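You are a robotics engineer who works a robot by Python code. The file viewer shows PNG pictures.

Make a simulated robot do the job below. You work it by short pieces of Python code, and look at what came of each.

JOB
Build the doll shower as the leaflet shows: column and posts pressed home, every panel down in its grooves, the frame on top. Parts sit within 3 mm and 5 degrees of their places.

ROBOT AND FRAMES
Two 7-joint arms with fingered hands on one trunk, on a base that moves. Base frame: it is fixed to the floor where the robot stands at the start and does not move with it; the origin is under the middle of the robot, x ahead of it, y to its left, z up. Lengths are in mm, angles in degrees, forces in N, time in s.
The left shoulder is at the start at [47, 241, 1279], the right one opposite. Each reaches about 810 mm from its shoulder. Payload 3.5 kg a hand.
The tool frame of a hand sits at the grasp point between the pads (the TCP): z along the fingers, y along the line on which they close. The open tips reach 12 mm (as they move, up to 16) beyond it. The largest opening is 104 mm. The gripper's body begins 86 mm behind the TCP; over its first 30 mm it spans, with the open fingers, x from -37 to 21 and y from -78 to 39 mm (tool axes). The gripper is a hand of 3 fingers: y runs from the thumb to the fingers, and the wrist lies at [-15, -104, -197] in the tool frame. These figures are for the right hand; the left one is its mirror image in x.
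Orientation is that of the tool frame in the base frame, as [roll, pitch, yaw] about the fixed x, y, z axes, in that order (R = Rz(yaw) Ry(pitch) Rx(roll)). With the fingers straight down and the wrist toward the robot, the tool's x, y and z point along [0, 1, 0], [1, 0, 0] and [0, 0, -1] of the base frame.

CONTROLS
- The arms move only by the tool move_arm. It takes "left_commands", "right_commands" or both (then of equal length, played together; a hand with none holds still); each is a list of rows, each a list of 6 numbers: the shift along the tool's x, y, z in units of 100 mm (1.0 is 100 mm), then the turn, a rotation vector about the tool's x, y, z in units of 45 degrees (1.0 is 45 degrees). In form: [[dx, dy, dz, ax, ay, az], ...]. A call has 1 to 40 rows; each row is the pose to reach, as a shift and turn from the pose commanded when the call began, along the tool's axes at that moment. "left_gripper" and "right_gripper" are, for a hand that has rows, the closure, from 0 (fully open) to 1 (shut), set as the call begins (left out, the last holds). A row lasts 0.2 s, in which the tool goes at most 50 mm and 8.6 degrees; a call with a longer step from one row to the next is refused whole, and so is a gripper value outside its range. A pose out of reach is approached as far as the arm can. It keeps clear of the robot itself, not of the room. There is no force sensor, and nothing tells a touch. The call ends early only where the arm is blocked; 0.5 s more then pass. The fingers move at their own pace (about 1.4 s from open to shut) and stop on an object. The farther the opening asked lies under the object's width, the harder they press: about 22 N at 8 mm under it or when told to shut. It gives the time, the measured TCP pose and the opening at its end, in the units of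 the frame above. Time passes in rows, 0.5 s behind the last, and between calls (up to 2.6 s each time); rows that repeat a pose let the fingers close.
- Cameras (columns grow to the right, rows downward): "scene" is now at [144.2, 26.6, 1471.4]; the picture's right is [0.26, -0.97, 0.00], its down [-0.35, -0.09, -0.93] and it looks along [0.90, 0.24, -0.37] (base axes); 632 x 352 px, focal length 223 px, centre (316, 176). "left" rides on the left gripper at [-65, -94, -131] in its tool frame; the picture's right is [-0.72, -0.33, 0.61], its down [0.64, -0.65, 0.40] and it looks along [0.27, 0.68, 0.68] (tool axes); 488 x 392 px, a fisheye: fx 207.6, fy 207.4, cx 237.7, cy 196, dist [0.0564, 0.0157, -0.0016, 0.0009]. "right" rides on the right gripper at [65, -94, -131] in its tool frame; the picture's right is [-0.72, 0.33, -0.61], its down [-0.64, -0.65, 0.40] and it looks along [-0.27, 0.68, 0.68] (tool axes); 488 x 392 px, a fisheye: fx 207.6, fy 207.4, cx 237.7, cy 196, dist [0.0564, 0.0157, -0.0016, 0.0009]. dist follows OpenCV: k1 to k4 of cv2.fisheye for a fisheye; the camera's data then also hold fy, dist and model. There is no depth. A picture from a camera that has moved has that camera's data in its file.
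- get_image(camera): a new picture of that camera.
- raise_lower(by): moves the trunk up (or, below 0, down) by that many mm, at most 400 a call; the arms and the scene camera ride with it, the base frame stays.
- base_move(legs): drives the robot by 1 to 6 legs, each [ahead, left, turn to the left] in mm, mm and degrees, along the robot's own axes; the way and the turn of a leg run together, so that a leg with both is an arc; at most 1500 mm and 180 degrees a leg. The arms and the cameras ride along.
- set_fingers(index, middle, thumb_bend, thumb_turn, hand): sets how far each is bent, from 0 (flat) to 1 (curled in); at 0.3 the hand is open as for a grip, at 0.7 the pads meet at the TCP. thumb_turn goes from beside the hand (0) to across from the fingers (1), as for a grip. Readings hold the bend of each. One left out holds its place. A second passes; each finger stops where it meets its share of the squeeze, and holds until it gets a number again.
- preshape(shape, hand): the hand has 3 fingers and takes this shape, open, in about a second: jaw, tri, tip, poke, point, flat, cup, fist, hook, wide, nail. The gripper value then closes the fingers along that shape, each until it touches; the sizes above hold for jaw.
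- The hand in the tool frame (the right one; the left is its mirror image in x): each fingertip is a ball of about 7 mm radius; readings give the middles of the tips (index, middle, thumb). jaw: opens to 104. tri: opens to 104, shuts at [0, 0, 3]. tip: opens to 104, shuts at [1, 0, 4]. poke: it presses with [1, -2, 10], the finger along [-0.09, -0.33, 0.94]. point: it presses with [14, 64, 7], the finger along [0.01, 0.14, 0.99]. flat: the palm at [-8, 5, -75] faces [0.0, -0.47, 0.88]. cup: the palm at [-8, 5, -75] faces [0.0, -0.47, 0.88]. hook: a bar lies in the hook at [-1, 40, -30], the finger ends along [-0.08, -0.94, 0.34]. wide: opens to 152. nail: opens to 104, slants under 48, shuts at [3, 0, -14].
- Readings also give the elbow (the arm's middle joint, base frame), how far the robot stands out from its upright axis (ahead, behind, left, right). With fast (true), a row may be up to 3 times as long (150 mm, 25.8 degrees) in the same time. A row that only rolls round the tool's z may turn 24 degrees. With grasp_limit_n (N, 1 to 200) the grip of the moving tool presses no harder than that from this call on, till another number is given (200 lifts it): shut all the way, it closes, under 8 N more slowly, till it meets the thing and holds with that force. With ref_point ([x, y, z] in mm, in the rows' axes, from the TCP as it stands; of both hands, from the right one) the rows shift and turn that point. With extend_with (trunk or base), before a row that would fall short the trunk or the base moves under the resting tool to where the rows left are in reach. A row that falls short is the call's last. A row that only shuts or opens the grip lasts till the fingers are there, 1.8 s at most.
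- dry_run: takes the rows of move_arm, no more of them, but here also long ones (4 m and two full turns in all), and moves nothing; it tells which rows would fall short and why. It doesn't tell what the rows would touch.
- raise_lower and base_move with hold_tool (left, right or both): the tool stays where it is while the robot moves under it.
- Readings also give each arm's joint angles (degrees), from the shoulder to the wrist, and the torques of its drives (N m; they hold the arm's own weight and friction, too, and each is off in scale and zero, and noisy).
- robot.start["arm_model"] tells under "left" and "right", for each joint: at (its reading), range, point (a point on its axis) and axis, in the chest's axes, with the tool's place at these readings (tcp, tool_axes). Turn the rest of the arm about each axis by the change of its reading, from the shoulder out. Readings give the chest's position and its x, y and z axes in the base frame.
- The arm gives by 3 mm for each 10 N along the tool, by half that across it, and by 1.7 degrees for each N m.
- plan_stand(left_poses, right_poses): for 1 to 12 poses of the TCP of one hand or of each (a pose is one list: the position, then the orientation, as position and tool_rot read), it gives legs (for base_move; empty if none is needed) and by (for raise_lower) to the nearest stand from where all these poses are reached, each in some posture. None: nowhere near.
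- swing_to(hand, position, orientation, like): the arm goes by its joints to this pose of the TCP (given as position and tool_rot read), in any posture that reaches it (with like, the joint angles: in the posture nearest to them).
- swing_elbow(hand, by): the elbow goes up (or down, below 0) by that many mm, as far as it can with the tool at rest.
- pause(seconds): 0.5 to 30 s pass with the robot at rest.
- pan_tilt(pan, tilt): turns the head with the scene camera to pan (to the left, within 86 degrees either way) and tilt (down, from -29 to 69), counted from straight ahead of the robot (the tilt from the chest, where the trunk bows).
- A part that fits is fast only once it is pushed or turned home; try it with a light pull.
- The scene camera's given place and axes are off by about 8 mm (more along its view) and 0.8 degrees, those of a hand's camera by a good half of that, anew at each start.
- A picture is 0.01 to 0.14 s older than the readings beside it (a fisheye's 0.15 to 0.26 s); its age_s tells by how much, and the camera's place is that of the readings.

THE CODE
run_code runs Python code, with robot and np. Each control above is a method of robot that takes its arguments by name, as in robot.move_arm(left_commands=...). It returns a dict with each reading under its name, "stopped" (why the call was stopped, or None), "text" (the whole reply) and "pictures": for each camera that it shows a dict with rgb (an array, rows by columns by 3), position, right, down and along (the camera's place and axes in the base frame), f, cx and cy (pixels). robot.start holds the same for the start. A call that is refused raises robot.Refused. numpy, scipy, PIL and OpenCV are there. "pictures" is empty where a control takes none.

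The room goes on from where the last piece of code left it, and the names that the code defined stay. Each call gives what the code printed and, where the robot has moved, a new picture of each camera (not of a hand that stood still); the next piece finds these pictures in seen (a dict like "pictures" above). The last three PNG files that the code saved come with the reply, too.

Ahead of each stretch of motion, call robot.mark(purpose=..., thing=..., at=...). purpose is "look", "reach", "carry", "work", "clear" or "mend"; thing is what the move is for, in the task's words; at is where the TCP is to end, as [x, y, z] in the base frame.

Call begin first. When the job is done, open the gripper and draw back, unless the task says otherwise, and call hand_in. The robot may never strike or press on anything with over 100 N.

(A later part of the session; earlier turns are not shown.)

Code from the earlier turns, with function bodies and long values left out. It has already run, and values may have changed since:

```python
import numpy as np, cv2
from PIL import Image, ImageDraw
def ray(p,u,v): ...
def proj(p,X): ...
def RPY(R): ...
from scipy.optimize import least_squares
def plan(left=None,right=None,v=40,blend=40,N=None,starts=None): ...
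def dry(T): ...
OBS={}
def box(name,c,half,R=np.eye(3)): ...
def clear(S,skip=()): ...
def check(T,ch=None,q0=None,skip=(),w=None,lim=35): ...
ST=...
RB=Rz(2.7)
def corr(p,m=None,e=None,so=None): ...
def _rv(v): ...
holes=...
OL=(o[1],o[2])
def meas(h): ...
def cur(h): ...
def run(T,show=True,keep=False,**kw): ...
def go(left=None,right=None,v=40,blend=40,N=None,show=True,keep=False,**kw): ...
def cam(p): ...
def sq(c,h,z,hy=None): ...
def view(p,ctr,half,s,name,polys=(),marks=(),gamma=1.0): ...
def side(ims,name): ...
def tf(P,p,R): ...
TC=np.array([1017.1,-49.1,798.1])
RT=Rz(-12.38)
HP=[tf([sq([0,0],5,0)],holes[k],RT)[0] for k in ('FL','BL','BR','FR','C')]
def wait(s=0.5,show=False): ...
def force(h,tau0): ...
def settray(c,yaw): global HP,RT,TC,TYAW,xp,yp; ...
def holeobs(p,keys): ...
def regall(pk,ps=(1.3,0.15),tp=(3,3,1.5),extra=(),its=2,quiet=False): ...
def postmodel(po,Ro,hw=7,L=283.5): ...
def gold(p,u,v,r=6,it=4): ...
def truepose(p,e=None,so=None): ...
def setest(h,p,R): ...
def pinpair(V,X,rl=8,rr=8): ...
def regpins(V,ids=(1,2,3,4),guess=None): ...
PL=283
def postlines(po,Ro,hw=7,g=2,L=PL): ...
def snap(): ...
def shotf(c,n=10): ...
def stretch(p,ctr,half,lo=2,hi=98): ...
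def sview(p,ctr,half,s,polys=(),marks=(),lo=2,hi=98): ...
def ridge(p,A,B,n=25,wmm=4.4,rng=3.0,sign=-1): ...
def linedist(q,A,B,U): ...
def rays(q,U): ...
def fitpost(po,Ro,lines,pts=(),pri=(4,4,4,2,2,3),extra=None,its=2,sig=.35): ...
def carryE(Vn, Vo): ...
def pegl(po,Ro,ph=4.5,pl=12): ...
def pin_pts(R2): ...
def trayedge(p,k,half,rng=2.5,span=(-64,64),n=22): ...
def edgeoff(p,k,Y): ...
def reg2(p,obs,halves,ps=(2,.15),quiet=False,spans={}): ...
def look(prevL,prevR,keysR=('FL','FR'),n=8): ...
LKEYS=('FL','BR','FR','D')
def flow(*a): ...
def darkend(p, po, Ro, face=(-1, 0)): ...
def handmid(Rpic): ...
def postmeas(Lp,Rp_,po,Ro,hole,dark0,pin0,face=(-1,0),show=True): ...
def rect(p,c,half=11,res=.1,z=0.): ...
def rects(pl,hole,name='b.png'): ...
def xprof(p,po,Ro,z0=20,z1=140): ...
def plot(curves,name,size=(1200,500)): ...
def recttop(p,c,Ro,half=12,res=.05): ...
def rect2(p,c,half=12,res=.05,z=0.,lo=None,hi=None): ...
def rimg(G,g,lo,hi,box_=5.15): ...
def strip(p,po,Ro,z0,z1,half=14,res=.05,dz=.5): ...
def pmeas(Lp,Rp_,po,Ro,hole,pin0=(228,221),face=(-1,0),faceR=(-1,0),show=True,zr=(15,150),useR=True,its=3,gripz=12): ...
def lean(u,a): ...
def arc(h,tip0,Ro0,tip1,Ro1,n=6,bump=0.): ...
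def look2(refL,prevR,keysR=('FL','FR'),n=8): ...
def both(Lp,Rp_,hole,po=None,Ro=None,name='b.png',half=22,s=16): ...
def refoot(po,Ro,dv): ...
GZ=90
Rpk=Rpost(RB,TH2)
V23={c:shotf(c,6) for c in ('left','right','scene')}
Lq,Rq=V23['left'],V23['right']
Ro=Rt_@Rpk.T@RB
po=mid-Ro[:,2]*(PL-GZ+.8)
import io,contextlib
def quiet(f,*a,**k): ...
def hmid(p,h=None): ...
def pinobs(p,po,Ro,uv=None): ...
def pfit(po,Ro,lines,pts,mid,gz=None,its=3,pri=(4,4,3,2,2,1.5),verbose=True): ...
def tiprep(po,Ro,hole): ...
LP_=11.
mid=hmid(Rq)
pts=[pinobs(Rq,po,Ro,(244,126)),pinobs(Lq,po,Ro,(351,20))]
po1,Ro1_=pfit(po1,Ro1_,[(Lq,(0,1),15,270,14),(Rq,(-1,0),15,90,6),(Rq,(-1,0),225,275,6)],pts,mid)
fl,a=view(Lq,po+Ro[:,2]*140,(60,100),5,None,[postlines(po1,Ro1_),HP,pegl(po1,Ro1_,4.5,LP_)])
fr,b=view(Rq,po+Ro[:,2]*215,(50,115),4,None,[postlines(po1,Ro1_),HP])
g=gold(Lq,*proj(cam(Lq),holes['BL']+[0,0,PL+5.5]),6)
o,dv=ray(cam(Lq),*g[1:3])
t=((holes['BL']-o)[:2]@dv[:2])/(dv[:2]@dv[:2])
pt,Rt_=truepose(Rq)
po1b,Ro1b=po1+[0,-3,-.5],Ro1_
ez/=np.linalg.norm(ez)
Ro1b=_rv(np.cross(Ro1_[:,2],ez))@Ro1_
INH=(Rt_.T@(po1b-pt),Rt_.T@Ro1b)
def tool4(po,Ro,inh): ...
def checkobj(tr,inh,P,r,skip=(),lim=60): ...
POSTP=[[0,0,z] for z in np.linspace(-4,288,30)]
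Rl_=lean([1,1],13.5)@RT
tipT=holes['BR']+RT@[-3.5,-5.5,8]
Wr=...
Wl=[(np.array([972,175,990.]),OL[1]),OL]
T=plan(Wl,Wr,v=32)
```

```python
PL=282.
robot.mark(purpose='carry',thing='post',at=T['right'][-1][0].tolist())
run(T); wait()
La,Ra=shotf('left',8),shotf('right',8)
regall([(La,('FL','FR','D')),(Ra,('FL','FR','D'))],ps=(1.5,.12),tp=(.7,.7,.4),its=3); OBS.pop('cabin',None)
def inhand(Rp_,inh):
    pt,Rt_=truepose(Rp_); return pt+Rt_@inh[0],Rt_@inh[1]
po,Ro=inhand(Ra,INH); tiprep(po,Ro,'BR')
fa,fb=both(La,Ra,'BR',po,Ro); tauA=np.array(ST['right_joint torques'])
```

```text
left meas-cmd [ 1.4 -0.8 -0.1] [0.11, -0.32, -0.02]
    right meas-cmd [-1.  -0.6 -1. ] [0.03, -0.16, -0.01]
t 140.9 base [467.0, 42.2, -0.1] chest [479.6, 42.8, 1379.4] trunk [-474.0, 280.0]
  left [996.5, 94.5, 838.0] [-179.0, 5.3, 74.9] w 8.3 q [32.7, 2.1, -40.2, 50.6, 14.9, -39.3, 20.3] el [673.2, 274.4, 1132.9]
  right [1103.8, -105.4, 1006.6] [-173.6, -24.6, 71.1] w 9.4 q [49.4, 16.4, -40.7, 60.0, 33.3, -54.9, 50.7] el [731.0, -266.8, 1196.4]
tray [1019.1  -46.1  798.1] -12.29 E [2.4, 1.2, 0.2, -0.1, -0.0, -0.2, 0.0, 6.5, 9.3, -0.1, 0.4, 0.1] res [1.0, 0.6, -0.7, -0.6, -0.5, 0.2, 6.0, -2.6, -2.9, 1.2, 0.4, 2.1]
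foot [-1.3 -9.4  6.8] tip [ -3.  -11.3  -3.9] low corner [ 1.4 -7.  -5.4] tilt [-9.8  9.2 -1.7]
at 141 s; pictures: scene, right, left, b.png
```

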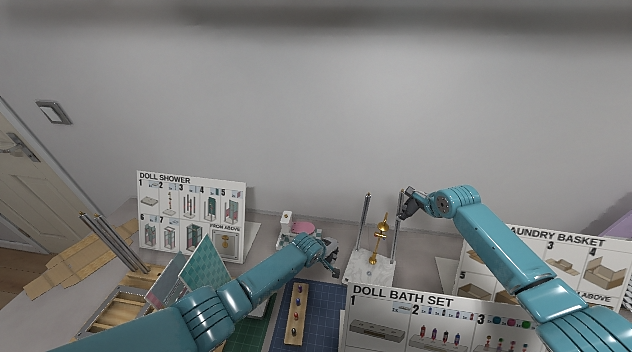

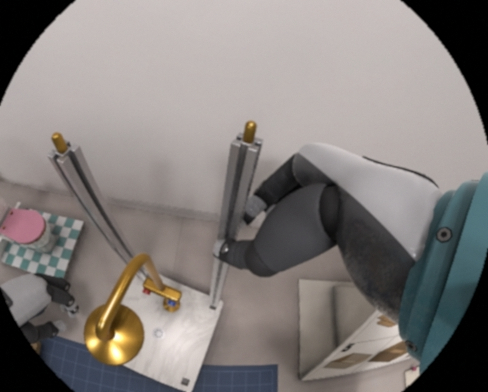

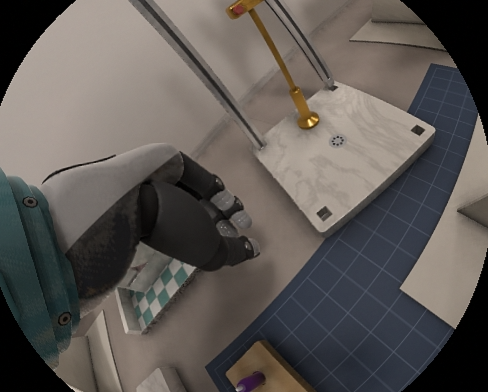

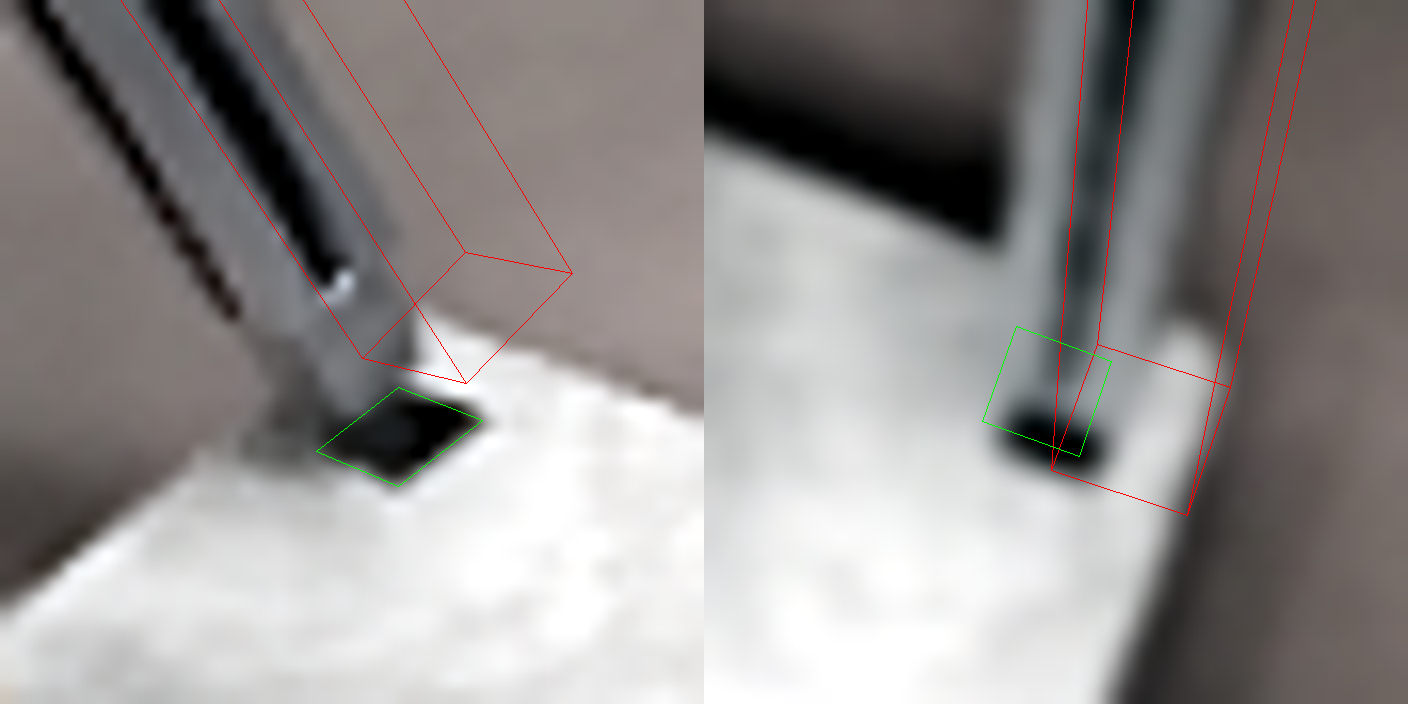

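```python
settray([1018.7,-46.4],-12.79); La.pop('E',None); Ra.pop('E',None)
regall([(La,('FL','FR','D')),(Ra,('FR','D'))],ps=(1.5,.12),tp=(.7,.7,.4),its=3); OBS.pop('cabin',None)
print([ (k,np.round(np.array(o[1:3])-proj(cam(La),holes[k]),2).tolist()) for k in ('FL','BR','FR','D') for X,o in holeobs(La,(k,))])
def regR(p,keys=('FR','D'),halves={'B':78.8,'R':78.8,'F':78.8},spans={'B':(-45,-5),'R':(-64,50),'F':(-64,-5)},prev=None):
    if prev is not None: p['E']=prev['E'].copy()
    reg2(p,[(TC+RT@X,o) for X,o in holeobs(p,keys)],halves,spans=spans); return p
regR(Ra)
f,a=view(La,TC,(100,85),5,None,[[tf([sq([0,0],78.8,0)],TC,RT)[0]],HP]); f,b=view(Ra,TC,(75,60),7,None,[[tf([sq([0,0],78.8,0)],TC,RT)[0]],HP]); side([a,b],'c.png')
po,Ro=inhand(Ra,INH); mid=hmid(Ra); print(RT.T@(po-holes['BR']))
def about(mid,po,Ro,dv):
    f=po+RT@np.array(dv,float); ez=(mid-f)/np.linalg.norm(mid-f); return mid-ez*np.linalg.norm(mid-po),_rv(np.cross(Ro[:,2],ez))@Ro
po,Ro=about(mid,po,Ro,[4,5,0])
pts=[pinobs(Ra,po,Ro,(250,131))]
poA,RoA=pfit(po,Ro,[(La,(-1,0),8,120,12),(La,(0,1),8,120,12),(Ra,(-1,0),15,90,8),(Ra,(-1,0),225,275,6)],pts,mid,gz=88.5)
tiprep(poA,RoA,'BR')
def over(Lp,Rp_,hole,po,Ro,name='a.png'):
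    fa,a=sview(Lp,holes[hole]+[0,0,8],(16,17),19,[postlines(po,Ro),HP,pegl(po,Ro,4.5,LP_)],lo=2); fb,b=sview(Rp_,holes[hole]+[0,0,10],(16,17),19,[postlines(po,Ro),HP,pegl(po,Ro,4.5,LP_)])
    fa,c=sview(Lp,holes[hole]+[0,0,8],(16,17),19,lo=2); side([a,c,b],name); return fa,fb
over(La,Ra,'BR',poA,RoA);
```

```text
tray [1018.9  -46.   798.1] -12.71 E [1.8, 1.4, 0.0, -0.0, 0.0, 0.0, 1.2, 1.5, 3.5, 0.0, 0.1, -0.0] res [0.2, -0.0, -0.0, 0.1, -0.2, 0.1, -0.9, -1.0, 4.9, 3.1]
[('FL', [-0.04, 0.01]), ('BR', [-3.69, -2.08]), ('FR', [0.0, -0.02]), ('D', [0.05, -0.04])]
reg2 right [1.43, 0.46, 2.26, 0.03, 0.04, -0.02] pts [-0.1, -1.6, 5.8, 3.3] {'B': (22, 78.8), 'R': (22, 78.8), 'F': (20, 78.8)}
[-0.1 -6.4 15.9]
fit res [-0.2, 0.6, -0.6, -0.1, -0.4, -0.2, -0.1, -0.1, -0.1, -0.1, -0.1, 0.0, 0.1, 0.1, -0.0, -0.0, 0.1, 0.1, 0.2, 0.2, 0.4, 0.2, 0.4, -0.2, 0.1, 0.2, 0.1, -0.0, 0.1, -0.2, 0.1, 0.1, -0.1, 0.2, -0.1, -0.1, -0.2, -1.1, -0.5, -1.6, 0.0, -0.0, -0.0, -0.0, -0.0, -0.3] sd [0.65, 0.38, 0.57, 0.24, 0.34, 1.27]
foot [ 4.6  2.  15. ] tip [3.  0.6 4.2] low corner [7.6 4.9 2.9] tilt [-7.7  8.  -2.9]
at 141 s; pictures: a.png
```

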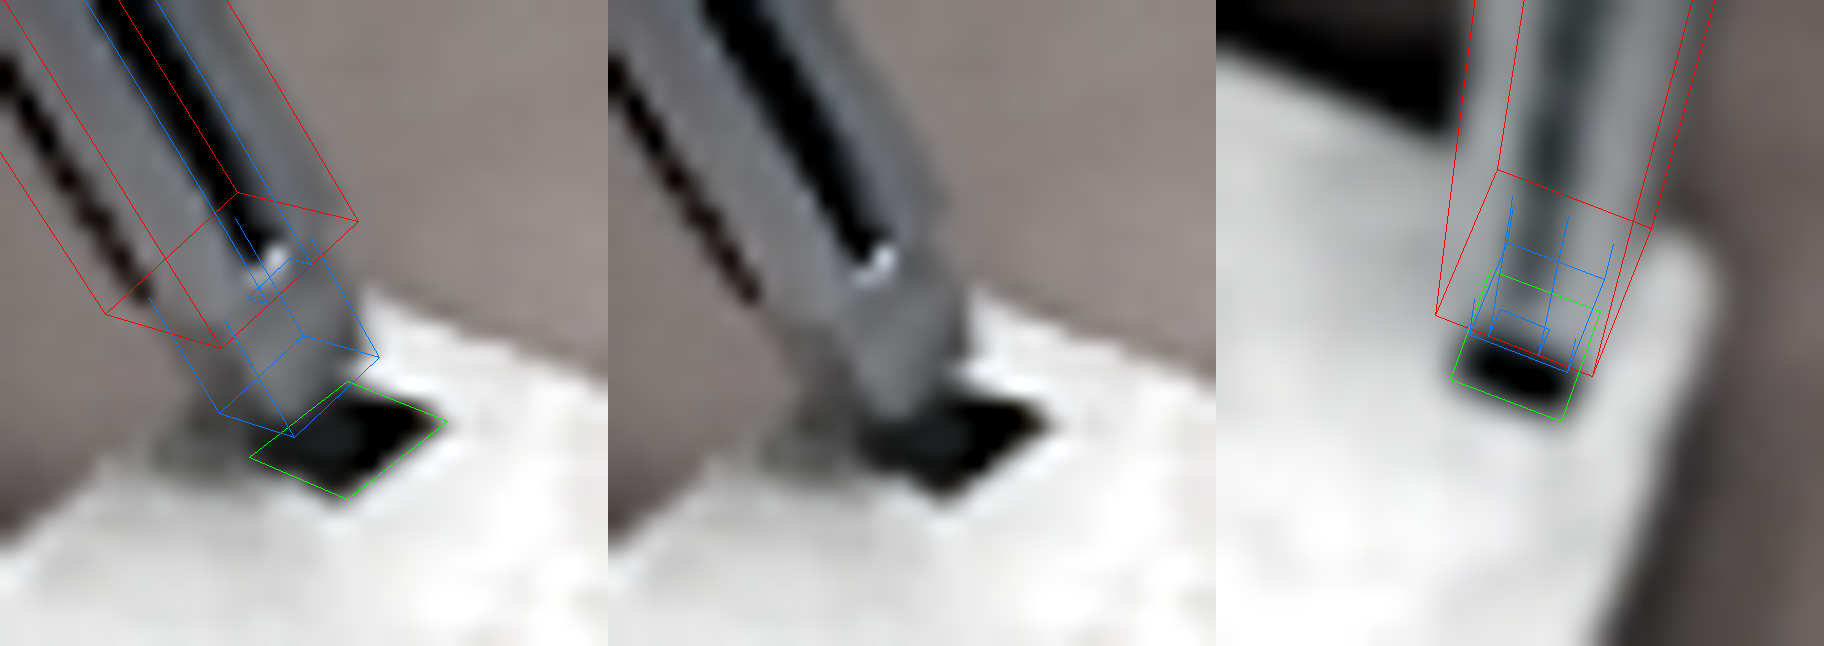

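```python
def mvpost(h,po,Ro,d,dyaw=0.):
    p,R=cur(h); D=_rv(Ro[:,2]*np.radians(dyaw)); pt=truepose({'right':Ra,'left':La}[h])[0] if 0 else p
    return D
p,R=cur('right'); mid0=p+R@((Ra['tips']['right'][0]+Ra['tips']['right'][2])/2); D=_rv(RoA[:,2]*np.radians(2.))
d1=RT@np.array([-4.3,-1.6,-1.]); d=RT@np.array([-4.3,-1.6,-5.3]); pb_=mid0+D@(p-mid0)
robot.mark(purpose='carry',thing='post',at=(pb_+d).tolist())
go(right=[(pb_+d1,D@R),(pb_+d,D@R)],N=5,blend=2,keep=True,show=False); wait()
def lookB(refL,prevR):
    Lp,Rp_=shotf('left',8),shotf('right',8); Lp['E']=carryE(Lp,refL); E0=Lp['E'].copy(); q=cam(refL); obs=[]
    for k in LKEYS:
        u,v=proj(q,holes[k]); f=flow(refL,Lp,(u,v),8); obs.append((holes[k],(Lp,u+f[0],v+f[1],.1)))
    s=least_squares(lambda e:np.concatenate([(proj(corr(Lp,None,e),X)-o[1:3])/.1 for X,o in obs]+[(e-E0)/[.5,.5,.5,.1,.1,.1]]),E0,loss='soft_l1'); Lp['E']=s.x
    print('left shift px',[np.round(np.array(o[1:3])-proj(q,X),2).tolist() for X,o in obs])
    regR(Rp_,keys=('FR',),prev=prevR); return Lp,Rp_
LKEYS=('FL','FR','D'); regR(Ra,keys=('FR',))
Lb,Rb_=lookB(La,Ra); print(force('right',tauA),RT.T@(meas('right')[0]-Ra['tools']['right'][0]),RT.T@(hmid(Rb_)-hmid(Ra)))
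poB,RoB=pfit(poA+d,D@RoA,[(Lb,(-1,0),8,120,12),(Lb,(0,1),8,120,12),(Rb_,(-1,0),15,90,8),(Rb_,(-1,0),225,275,6)],[pinobs(Rb_,poA+d,RoA,(250,131))],hmid(Rb_),gz=88.5,verbose=False)
tiprep(poB,RoB,'BR'); over(Lb,Rb_,'BR',poB,RoB);
```

```text
reg2 right [1.42, 0.39, 2.24, 0.03, 0.04, -0.02] pts [0.0, -1.6] {'B': (22, 78.8), 'R': (22, 78.8), 'F': (20, 78.8)}
left shift px [[-0.01, -0.04], [-0.03, -0.03], [0.05, -0.08]]
reg2 right [2.18, -1.13, 0.96, 0.05, 0.04, -0.02] pts [0.1, -2.0] {'B': (22, 78.8), 'R': (22, 78.8), 'F': (22, 78.7)}
[ 1.   0.3 -0.9] [-3.2  0.1 -3. ] [-2.6 -0.  -0.9]
foot [ 1.7  1.2 12.1] tip [ 0.2 -0.1  1.3] low corner [4.7 4.3 0.2] tilt [-7.1  7.7 -1.1]
at 143 s; pictures: scene, right, a.png
```

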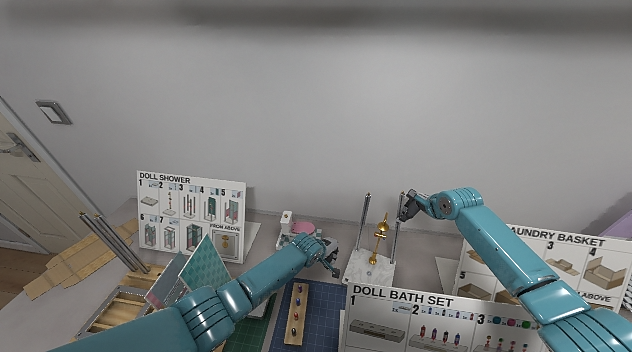

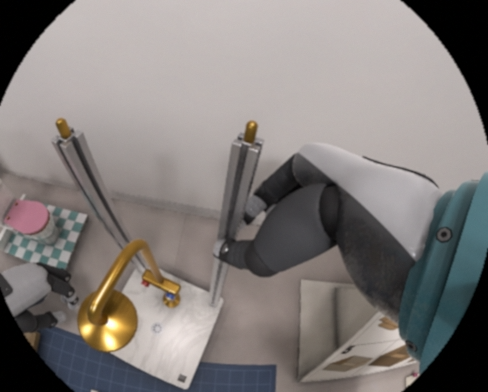

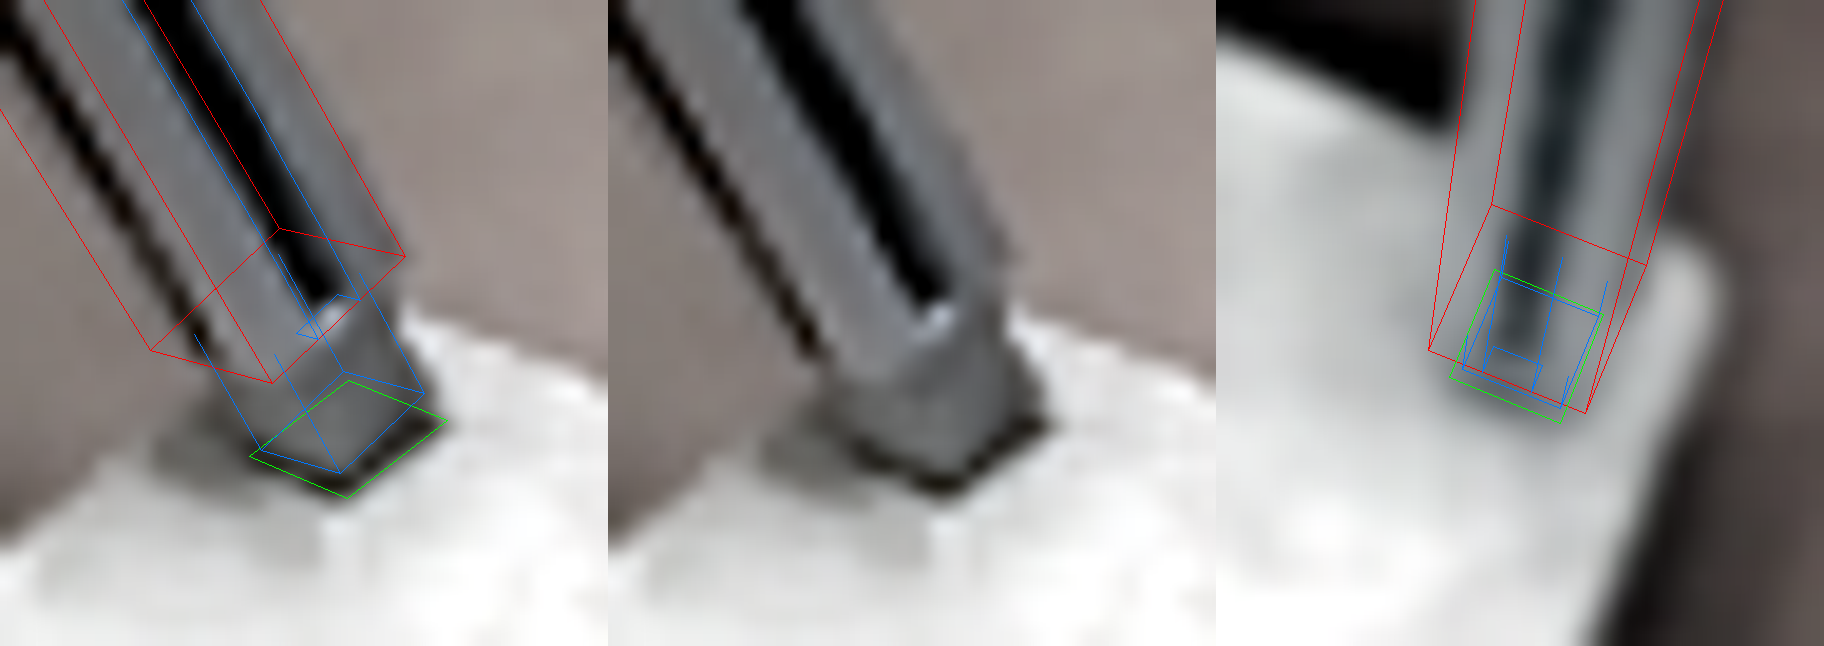

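```python
p,R=cur('right'); d=-3.5*RoB[:,2]+RT@[-.3,0,0]
robot.mark(purpose='work',thing='post',at=(p+d).tolist())
go(right=[(p+d,R)],N=3,keep=True,show=False); wait()
Lc,Rc_=lookB(La,Rb_); print(force('right',tauA),RT.T@(meas('right')[0]-Rb_['tools']['right'][0]),RT.T@(hmid(Rc_)-hmid(Rb_)))
fa,a=sview(Lb,holes['BR']+[0,0,8],(16,17),19,[[],HP],lo=2); fa,b=sview(Lc,holes['BR']+[0,0,8],(16,17),19,[[],HP],lo=2); fb,c=sview(Rc_,holes['BR']+[0,0,10],(16,17),19,[[],HP]); side([a,b,c],'b.png')
```

```text
left shift px [[-0.08, -0.17], [-0.17, -0.03], [-0.07, -0.07]]
reg2 right [2.34, 0.04, 0.73, 0.01, 0.06, -0.0] pts [-0.0, -1.4] {'B': (22, 78.8), 'R': (22, 78.7), 'F': (22, 78.7)}
[-1.  -1.1 -2.8] [-0.6 -0.5 -1.6] [-2.1 -0.  -1.1]
at 145 s; pictures: scene, b.png
```

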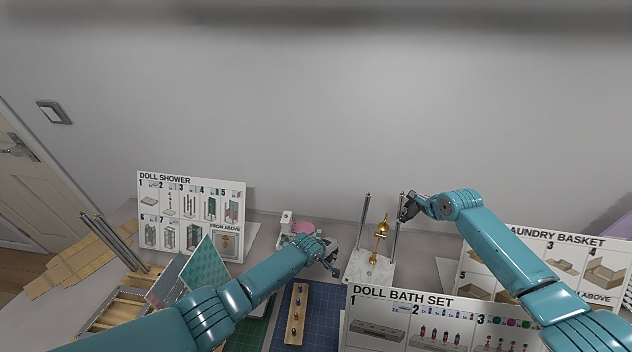

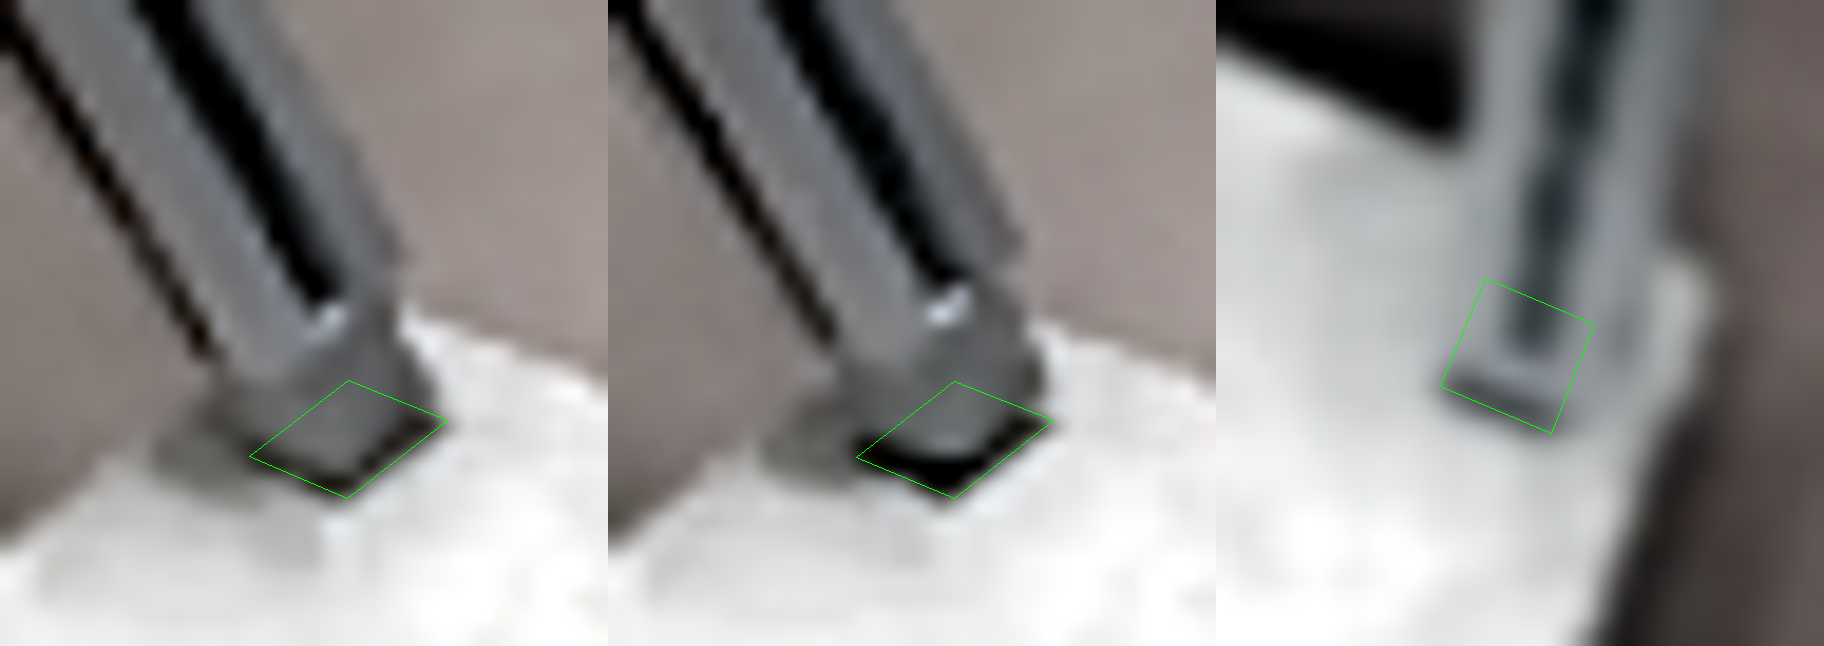

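```python
def fitB(Lp,Rp_,po,Ro,hole='BR'):
    po,Ro=pfit(po,Ro,[(Lp,(-1,0),8,120,12),(Lp,(0,1),8,120,12),(Rp_,(-1,0),15,90,8),(Rp_,(-1,0),225,275,6)],[pinobs(Rp_,po,Ro,(250,131))],hmid(Rp_),gz=88.5,verbose=False); tiprep(po,Ro,hole); return po,Ro
poC,RoC=fitB(Lc,Rc_,poB+RT@[.5,-1.8,0],RoB); over(Lc,Rc_,'BR',poC,RoC)
for p in (Ra,Rb_,Rc_): print(gold(p,250,131,16)[1:3], p['tips']['right'].tolist())
ims=[]
for p in (La,Lb,Lc):
    G,g=rect2(p,holes['BR'],14,.06); w=np.percentile(G,97); ims.append(rimg(G,g,.2*w,w*1.02))
ims2=[]
for p in (Ra,Rb_,Rc_):
    G,g=rect2(p,holes['BR'],14,.06); w=np.percentile(G,97); ims2.append(rimg(G,g,.4*w,w*1.02))
Wd=ims[0].width; o=Image.new('RGB',(Wd*3,Wd*2))
for i,im in enumerate(ims+ims2): o.paste(im,((i%3)*Wd,(i//3)*Wd))
o.save('b.png')
```

```text
foot [ 1.9 -0.5 11.7] tip [ 0.5 -1.9  0.8] low corner [ 4.9  2.5 -0.3] tilt [-7.4  7.3 -0. ]
(np.float64(249.2643286517884), np.float64(131.4220438417317)) [[1.0, 9.7, 3.9], [-9.0, -3.0, -59.4], [0.9, -13.7, 3.8]]
(np.float64(250.2671356283004), np.float64(131.33358493589358)) [[1.0, 9.7, 3.9], [-9.0, -3.0, -59.4], [0.9, -13.7, 3.8]]
(np.float64(249.28297496191334), np.float64(130.88681194443012)) [[3.3, 9.2, 4.6], [-9.0, -3.0, -59.4], [1.5, -14.4, 2.5]]
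at 145 s; pictures: a.png, b.png
```

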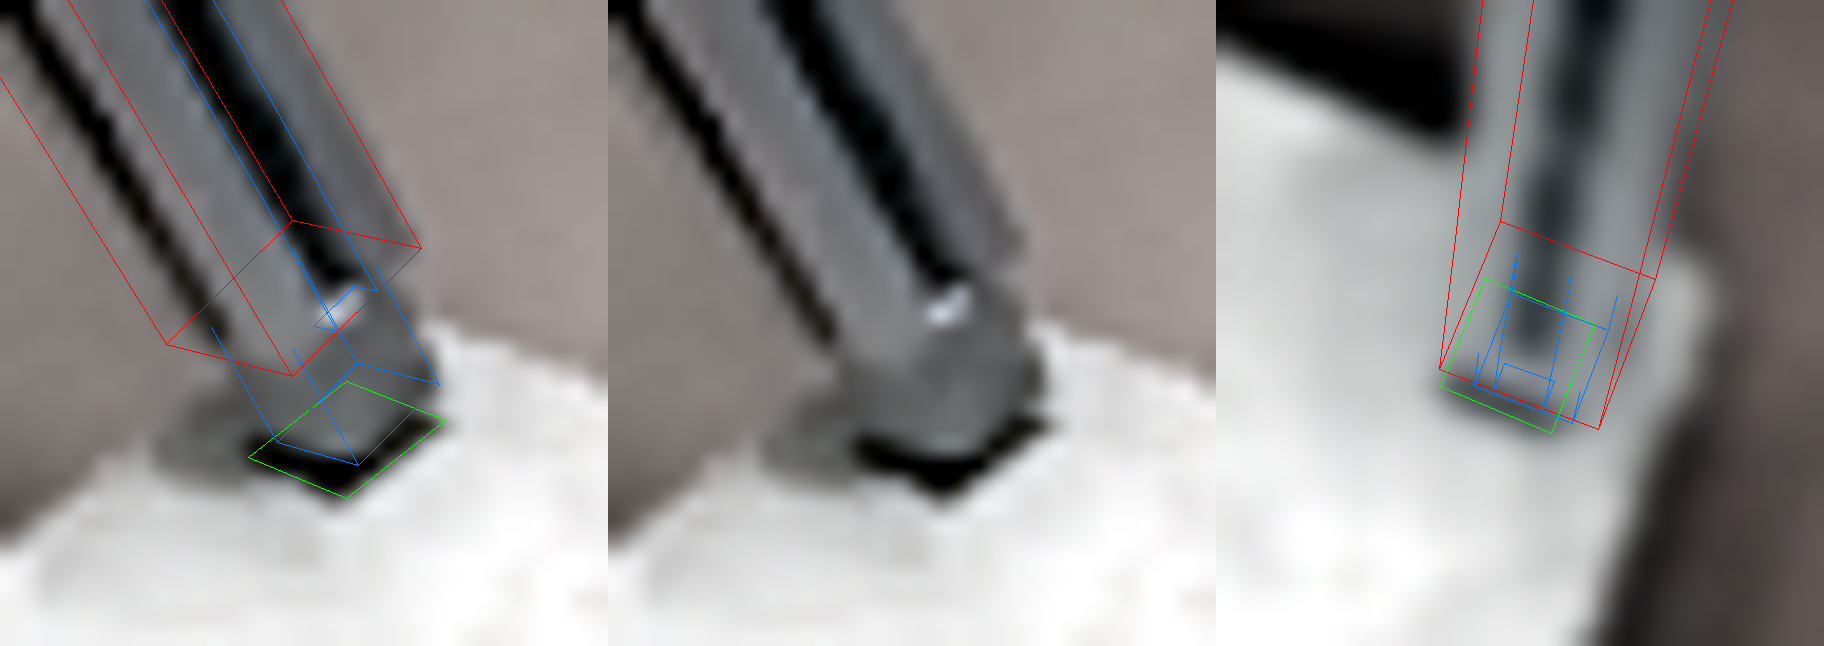

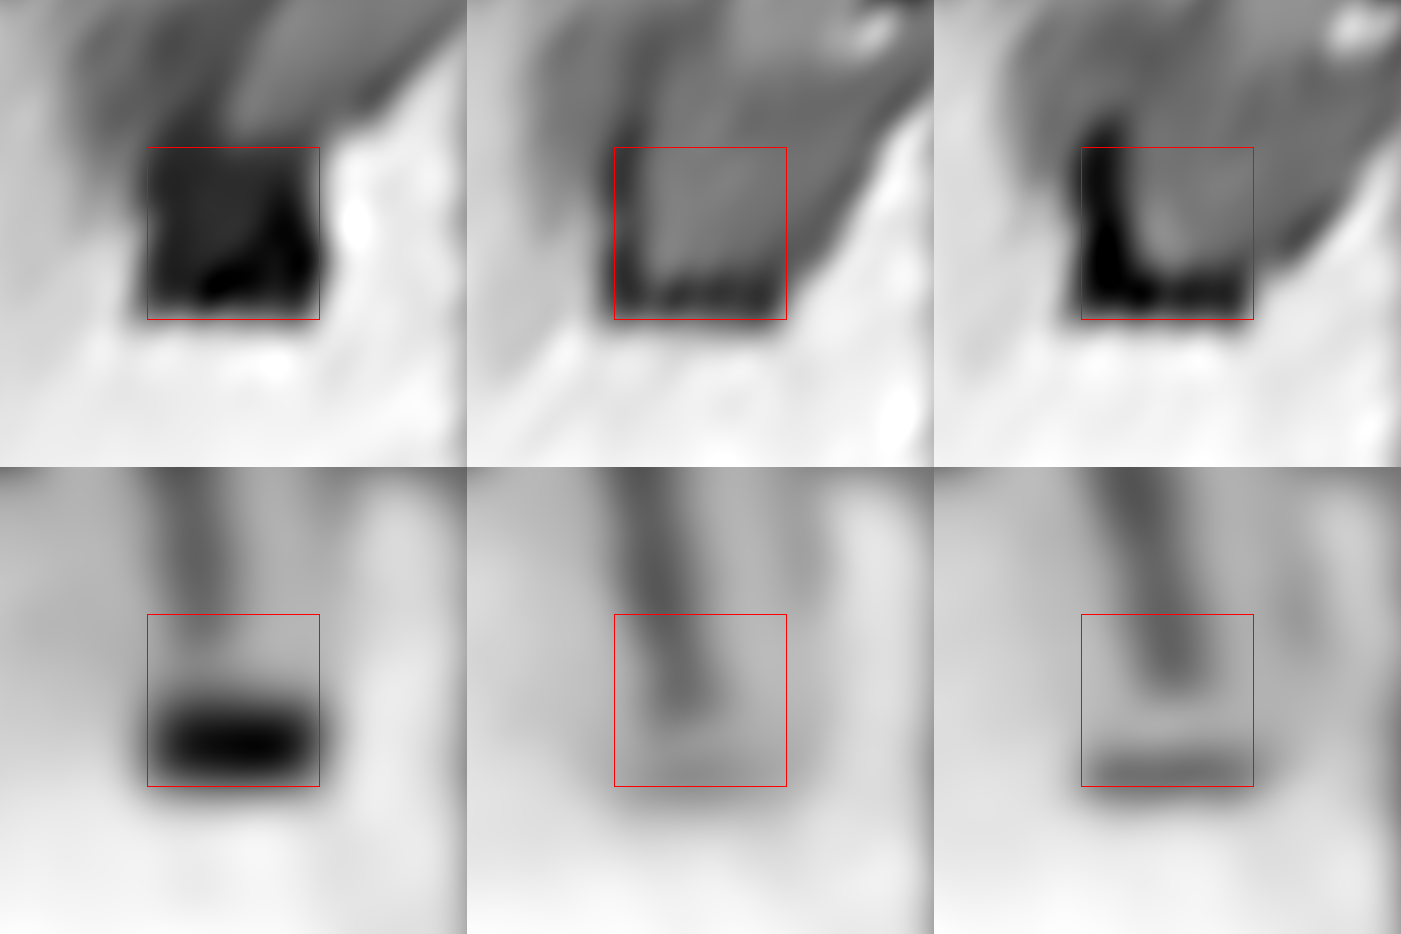

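```python
p,R=cur('right'); ez=RoC[:,2]; s=RoC@np.array([-2.0,.6,0])
robot.mark(purpose='mend',thing='post',at=(p+s+1.6*ez).tolist())
run({'right':[(p+2.2*ez+.2*s,R),(p+3.6*ez+.7*s,R),(p+3.4*ez+s,R),(p+2.4*ez+s,R),(p+1.5*ez+s,R)]},keep=True,show=False); wait()
Ld,Rd=lookB(La,Rc_); print(force('right',tauA),RT.T@(meas('right')[0]-Rc_['tools']['right'][0]),RT.T@(hmid(Rd)-hmid(Rc_)))
poD,RoD=fitB(Ld,Rd,poC+s-.8*ez,RoC)
def rects2(Ls,Rs,hole,name='b.png'):
    ims=[]
    for p in Ls+Rs:
        G,g=rect2(p,holes[hole],15,.065); w=np.percentile(G,97); ims.append(rimg(G,g,(.2 if p['cam']=='left' else .4)*w,w*1.02))
    Wd=ims[0].width; n=len(Ls); o=Image.new('RGB',(Wd*n,Wd*(2 if Rs else 1)))
    for i,im in enumerate(ims): o.paste(im,((i%n)*Wd,(i//n)*Wd))
    o.save(name)
over(Ld,Rd,'BR',poD,RoD); rects2([Lb,Lc,Ld],[Rb_,Rc_,Rd],'BR')
```

```text
left shift px [[-0.05, -0.14], [-0.16, -0.05], [-0.06, -0.09]]
reg2 right [1.52, -0.21, 1.25, 0.03, 0.07, 0.02] pts [-0.2, -1.7] {'B': (22, 78.8), 'R': (22, 78.7), 'F': (22, 78.8)}
[-0.7 -0.6 -3.3] [-2.1 -0.7  1.2] [-1.8  0.2  0.8]
foot [ 6.9  0.2 12.1] tip [ 5.9 -1.2  1.3] low corner [10.   3.6  0.2] tilt [-7.   5.9  3.9]
at 147 s; pictures: scene, a.png, b.png
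```

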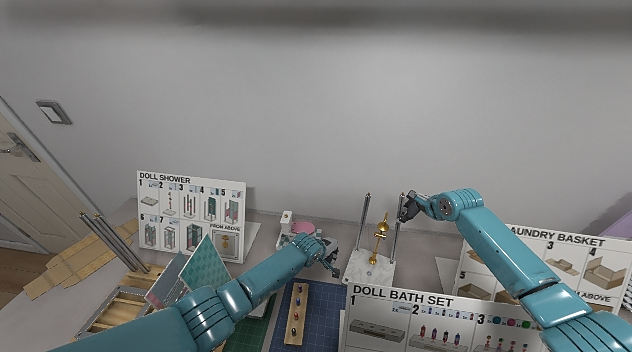

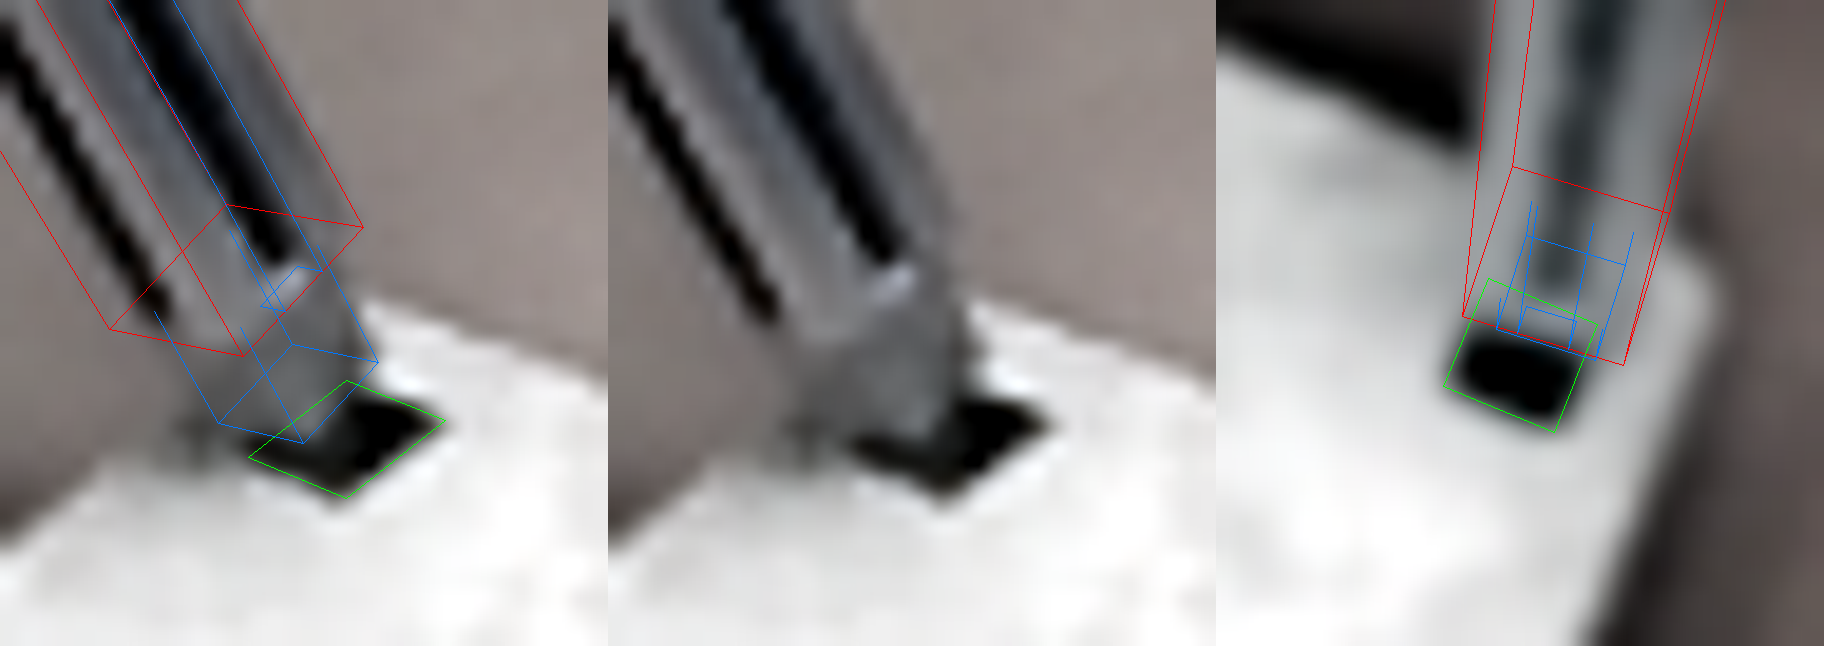

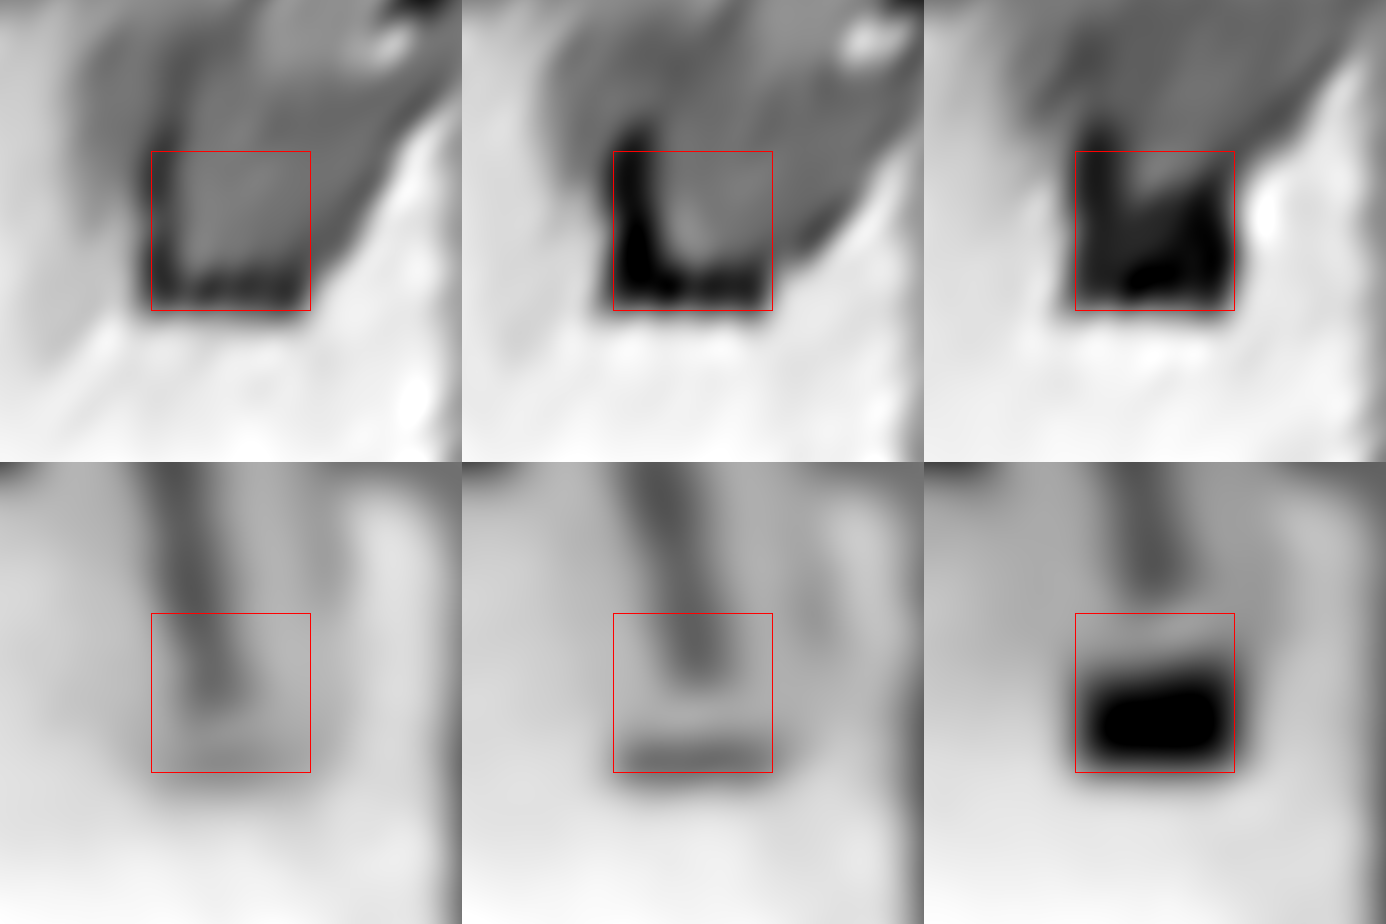

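```python
for p in (Rq,Ra,Rb_,Rc_,Rd): print(np.round(gold(p,250,131,16)[1:3],1), p['tips']['right'].tolist(),np.round(RPY(RT.T@p['tools']['right'][1]),1),np.round(RPY(RT.T@p['cmd']['right'][1]),1))
print(ST['right_gripper_width'],ST['right_bend'])
ims=[view(p,(240,200),(36,90),5,None)[1] for p in (Rq,Ra,Rb_,Rc_,Rd)]; side(ims,'a.png')
```

```text
[243.1 126.3] [[1.0, 9.7, 3.9], [-9.0, -3.0, -59.4], [0.8, -12.2, 1.3]] [-179.8  -34.9  105. ] [-179.9  -35.   104.9]
[249.3 131.4] [[1.0, 9.7, 3.9], [-9.0, -3.0, -59.4], [0.9, -13.7, 3.8]] [-173.7  -24.6   83.8] [-173.5  -24.5   83.8]
[250.3 131.3] [[1.0, 9.7, 3.9], [-9.0, -3.0, -59.4], [0.9, -13.7, 3.8]] [-173.2  -24.8   85.7] [-173.2  -24.8   85.6]
[249.3 130.9] [[3.3, 9.2, 4.6], [-9.0, -3.0, -59.4], [1.5, -14.4, 2.5]] [-173.2  -24.8   85.7] [-173.2  -24.8   85.6]
[246.7 132.3] [[3.3, 9.2, 4.6], [-9.0, -3.0, -59.4], [1.5, -14.4, 2.5]] [-173.1  -24.9   85.7] [-173.2  -24.8   85.6]
10.5 [0.69, 1.0, 0.64, 1.0]
at 147 s; pictures: a.png
```

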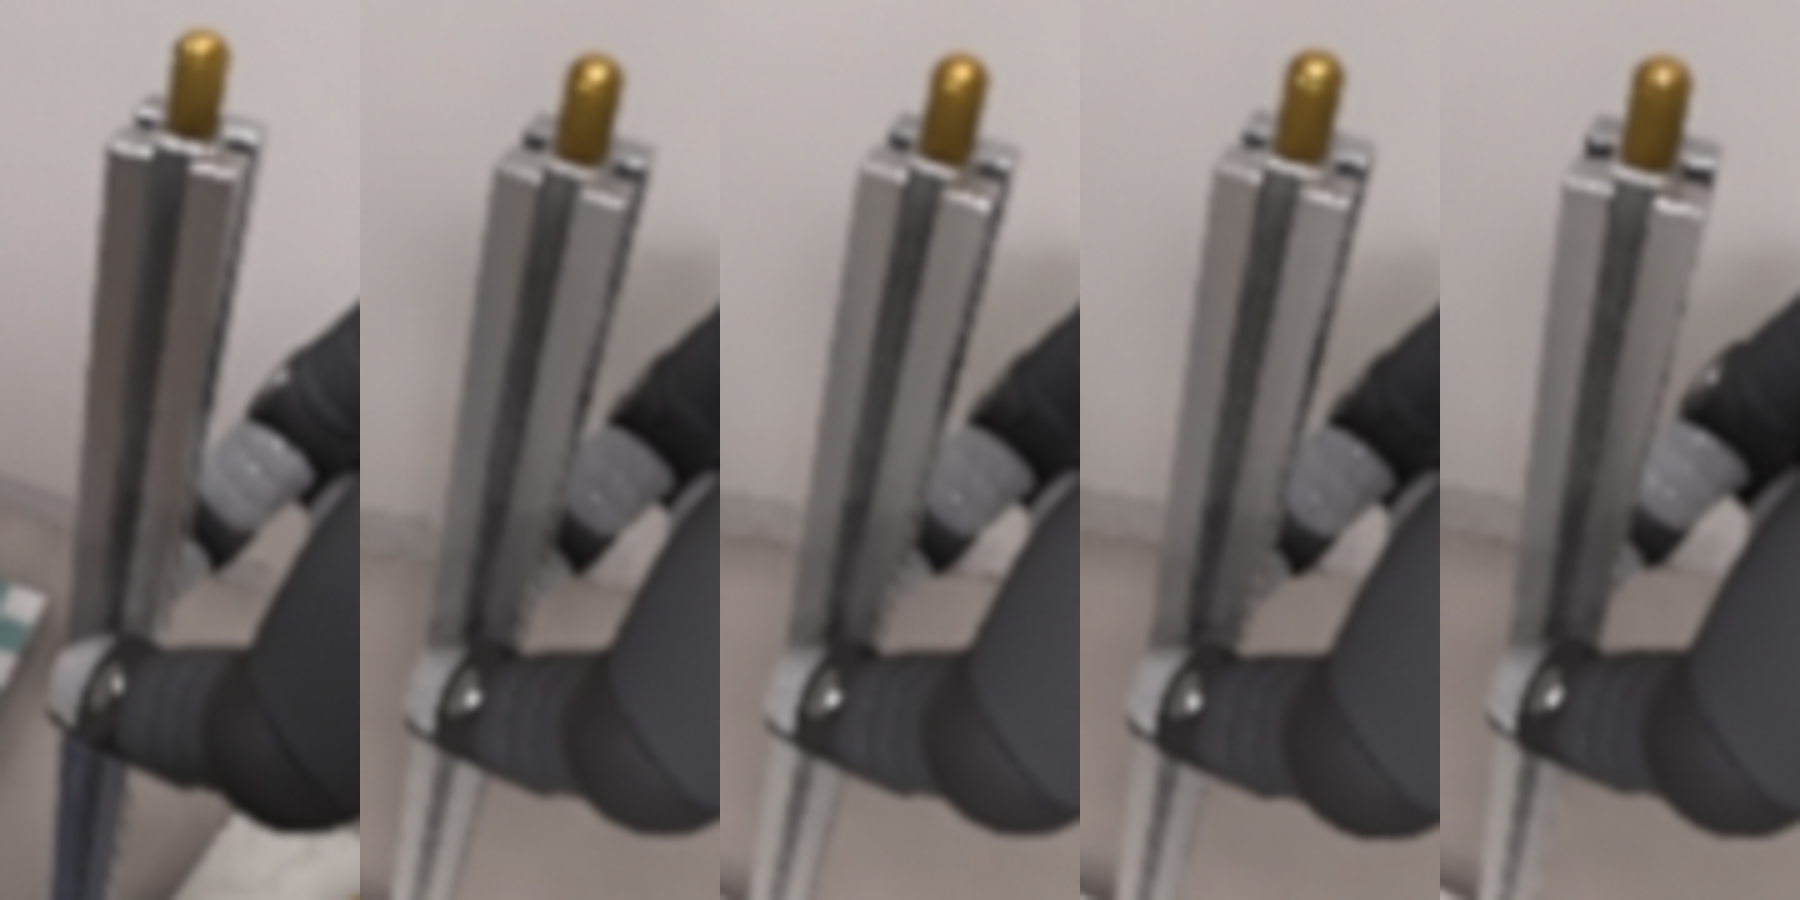

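```python
p,R=cur('right'); mid0=p+R@((Rd['tips']['right'][0]+Rd['tips']['right'][2])/2); D=_rv(RoD[:,2]*np.radians(-3.5))
d=RT@np.array([-7.0,.2,3.3]); pb_=mid0+D@(p-mid0)
robot.mark(purpose='mend',thing='post',at=(pb_+d).tolist())
go(right=[(p+[0,0,3],R),(pb_+d,D@R)],N=5,blend=3,keep=True,show=False); wait()
Le,Re_=lookB(La,Rd); print(force('right',tauA),RT.T@(meas('right')[0]-Rd['tools']['right'][0]),RT.T@(hmid(Re_)-hmid(Rd)),Re_['tips']['right'].tolist(),gold(Re_,250,131,16)[1:3])
poE,RoE=fitB(Le,Re_,poD+d-[0,0,2],D@RoD); over(Le,Re_,'BR',poE,RoE); rects2([Lb,Ld,Le],[Rb_,Rd,Re_],'BR')
```

```text
left shift px [[0.03, -0.06], [-0.05, 0.01], [0.05, -0.05]]
reg2 right [1.3, -0.56, 2.15, 0.05, 0.06, -0.0] pts [-0.2, -1.7] {'B': (22, 78.8), 'R': (22, 78.7), 'F': (22, 78.7)}
[ 0.7 -0.3 -1.1] [-7.4  1.   1.4] [-6.3  1.6  1.2] [[3.3, 9.2, 4.6], [-9.0, -3.0, -59.4], [2.2, -14.2, 1.9]] (np.float64(252.78917351575382), np.float64(130.70447659749658))
foot [12.7 -3.  13.9] tip [12.1 -4.6  3.1] low corner [16.7 -0.2  2.2] tilt [-8.1  2.9 -1.7]
at 148 s; pictures: scene, right, a.png, b.png
```

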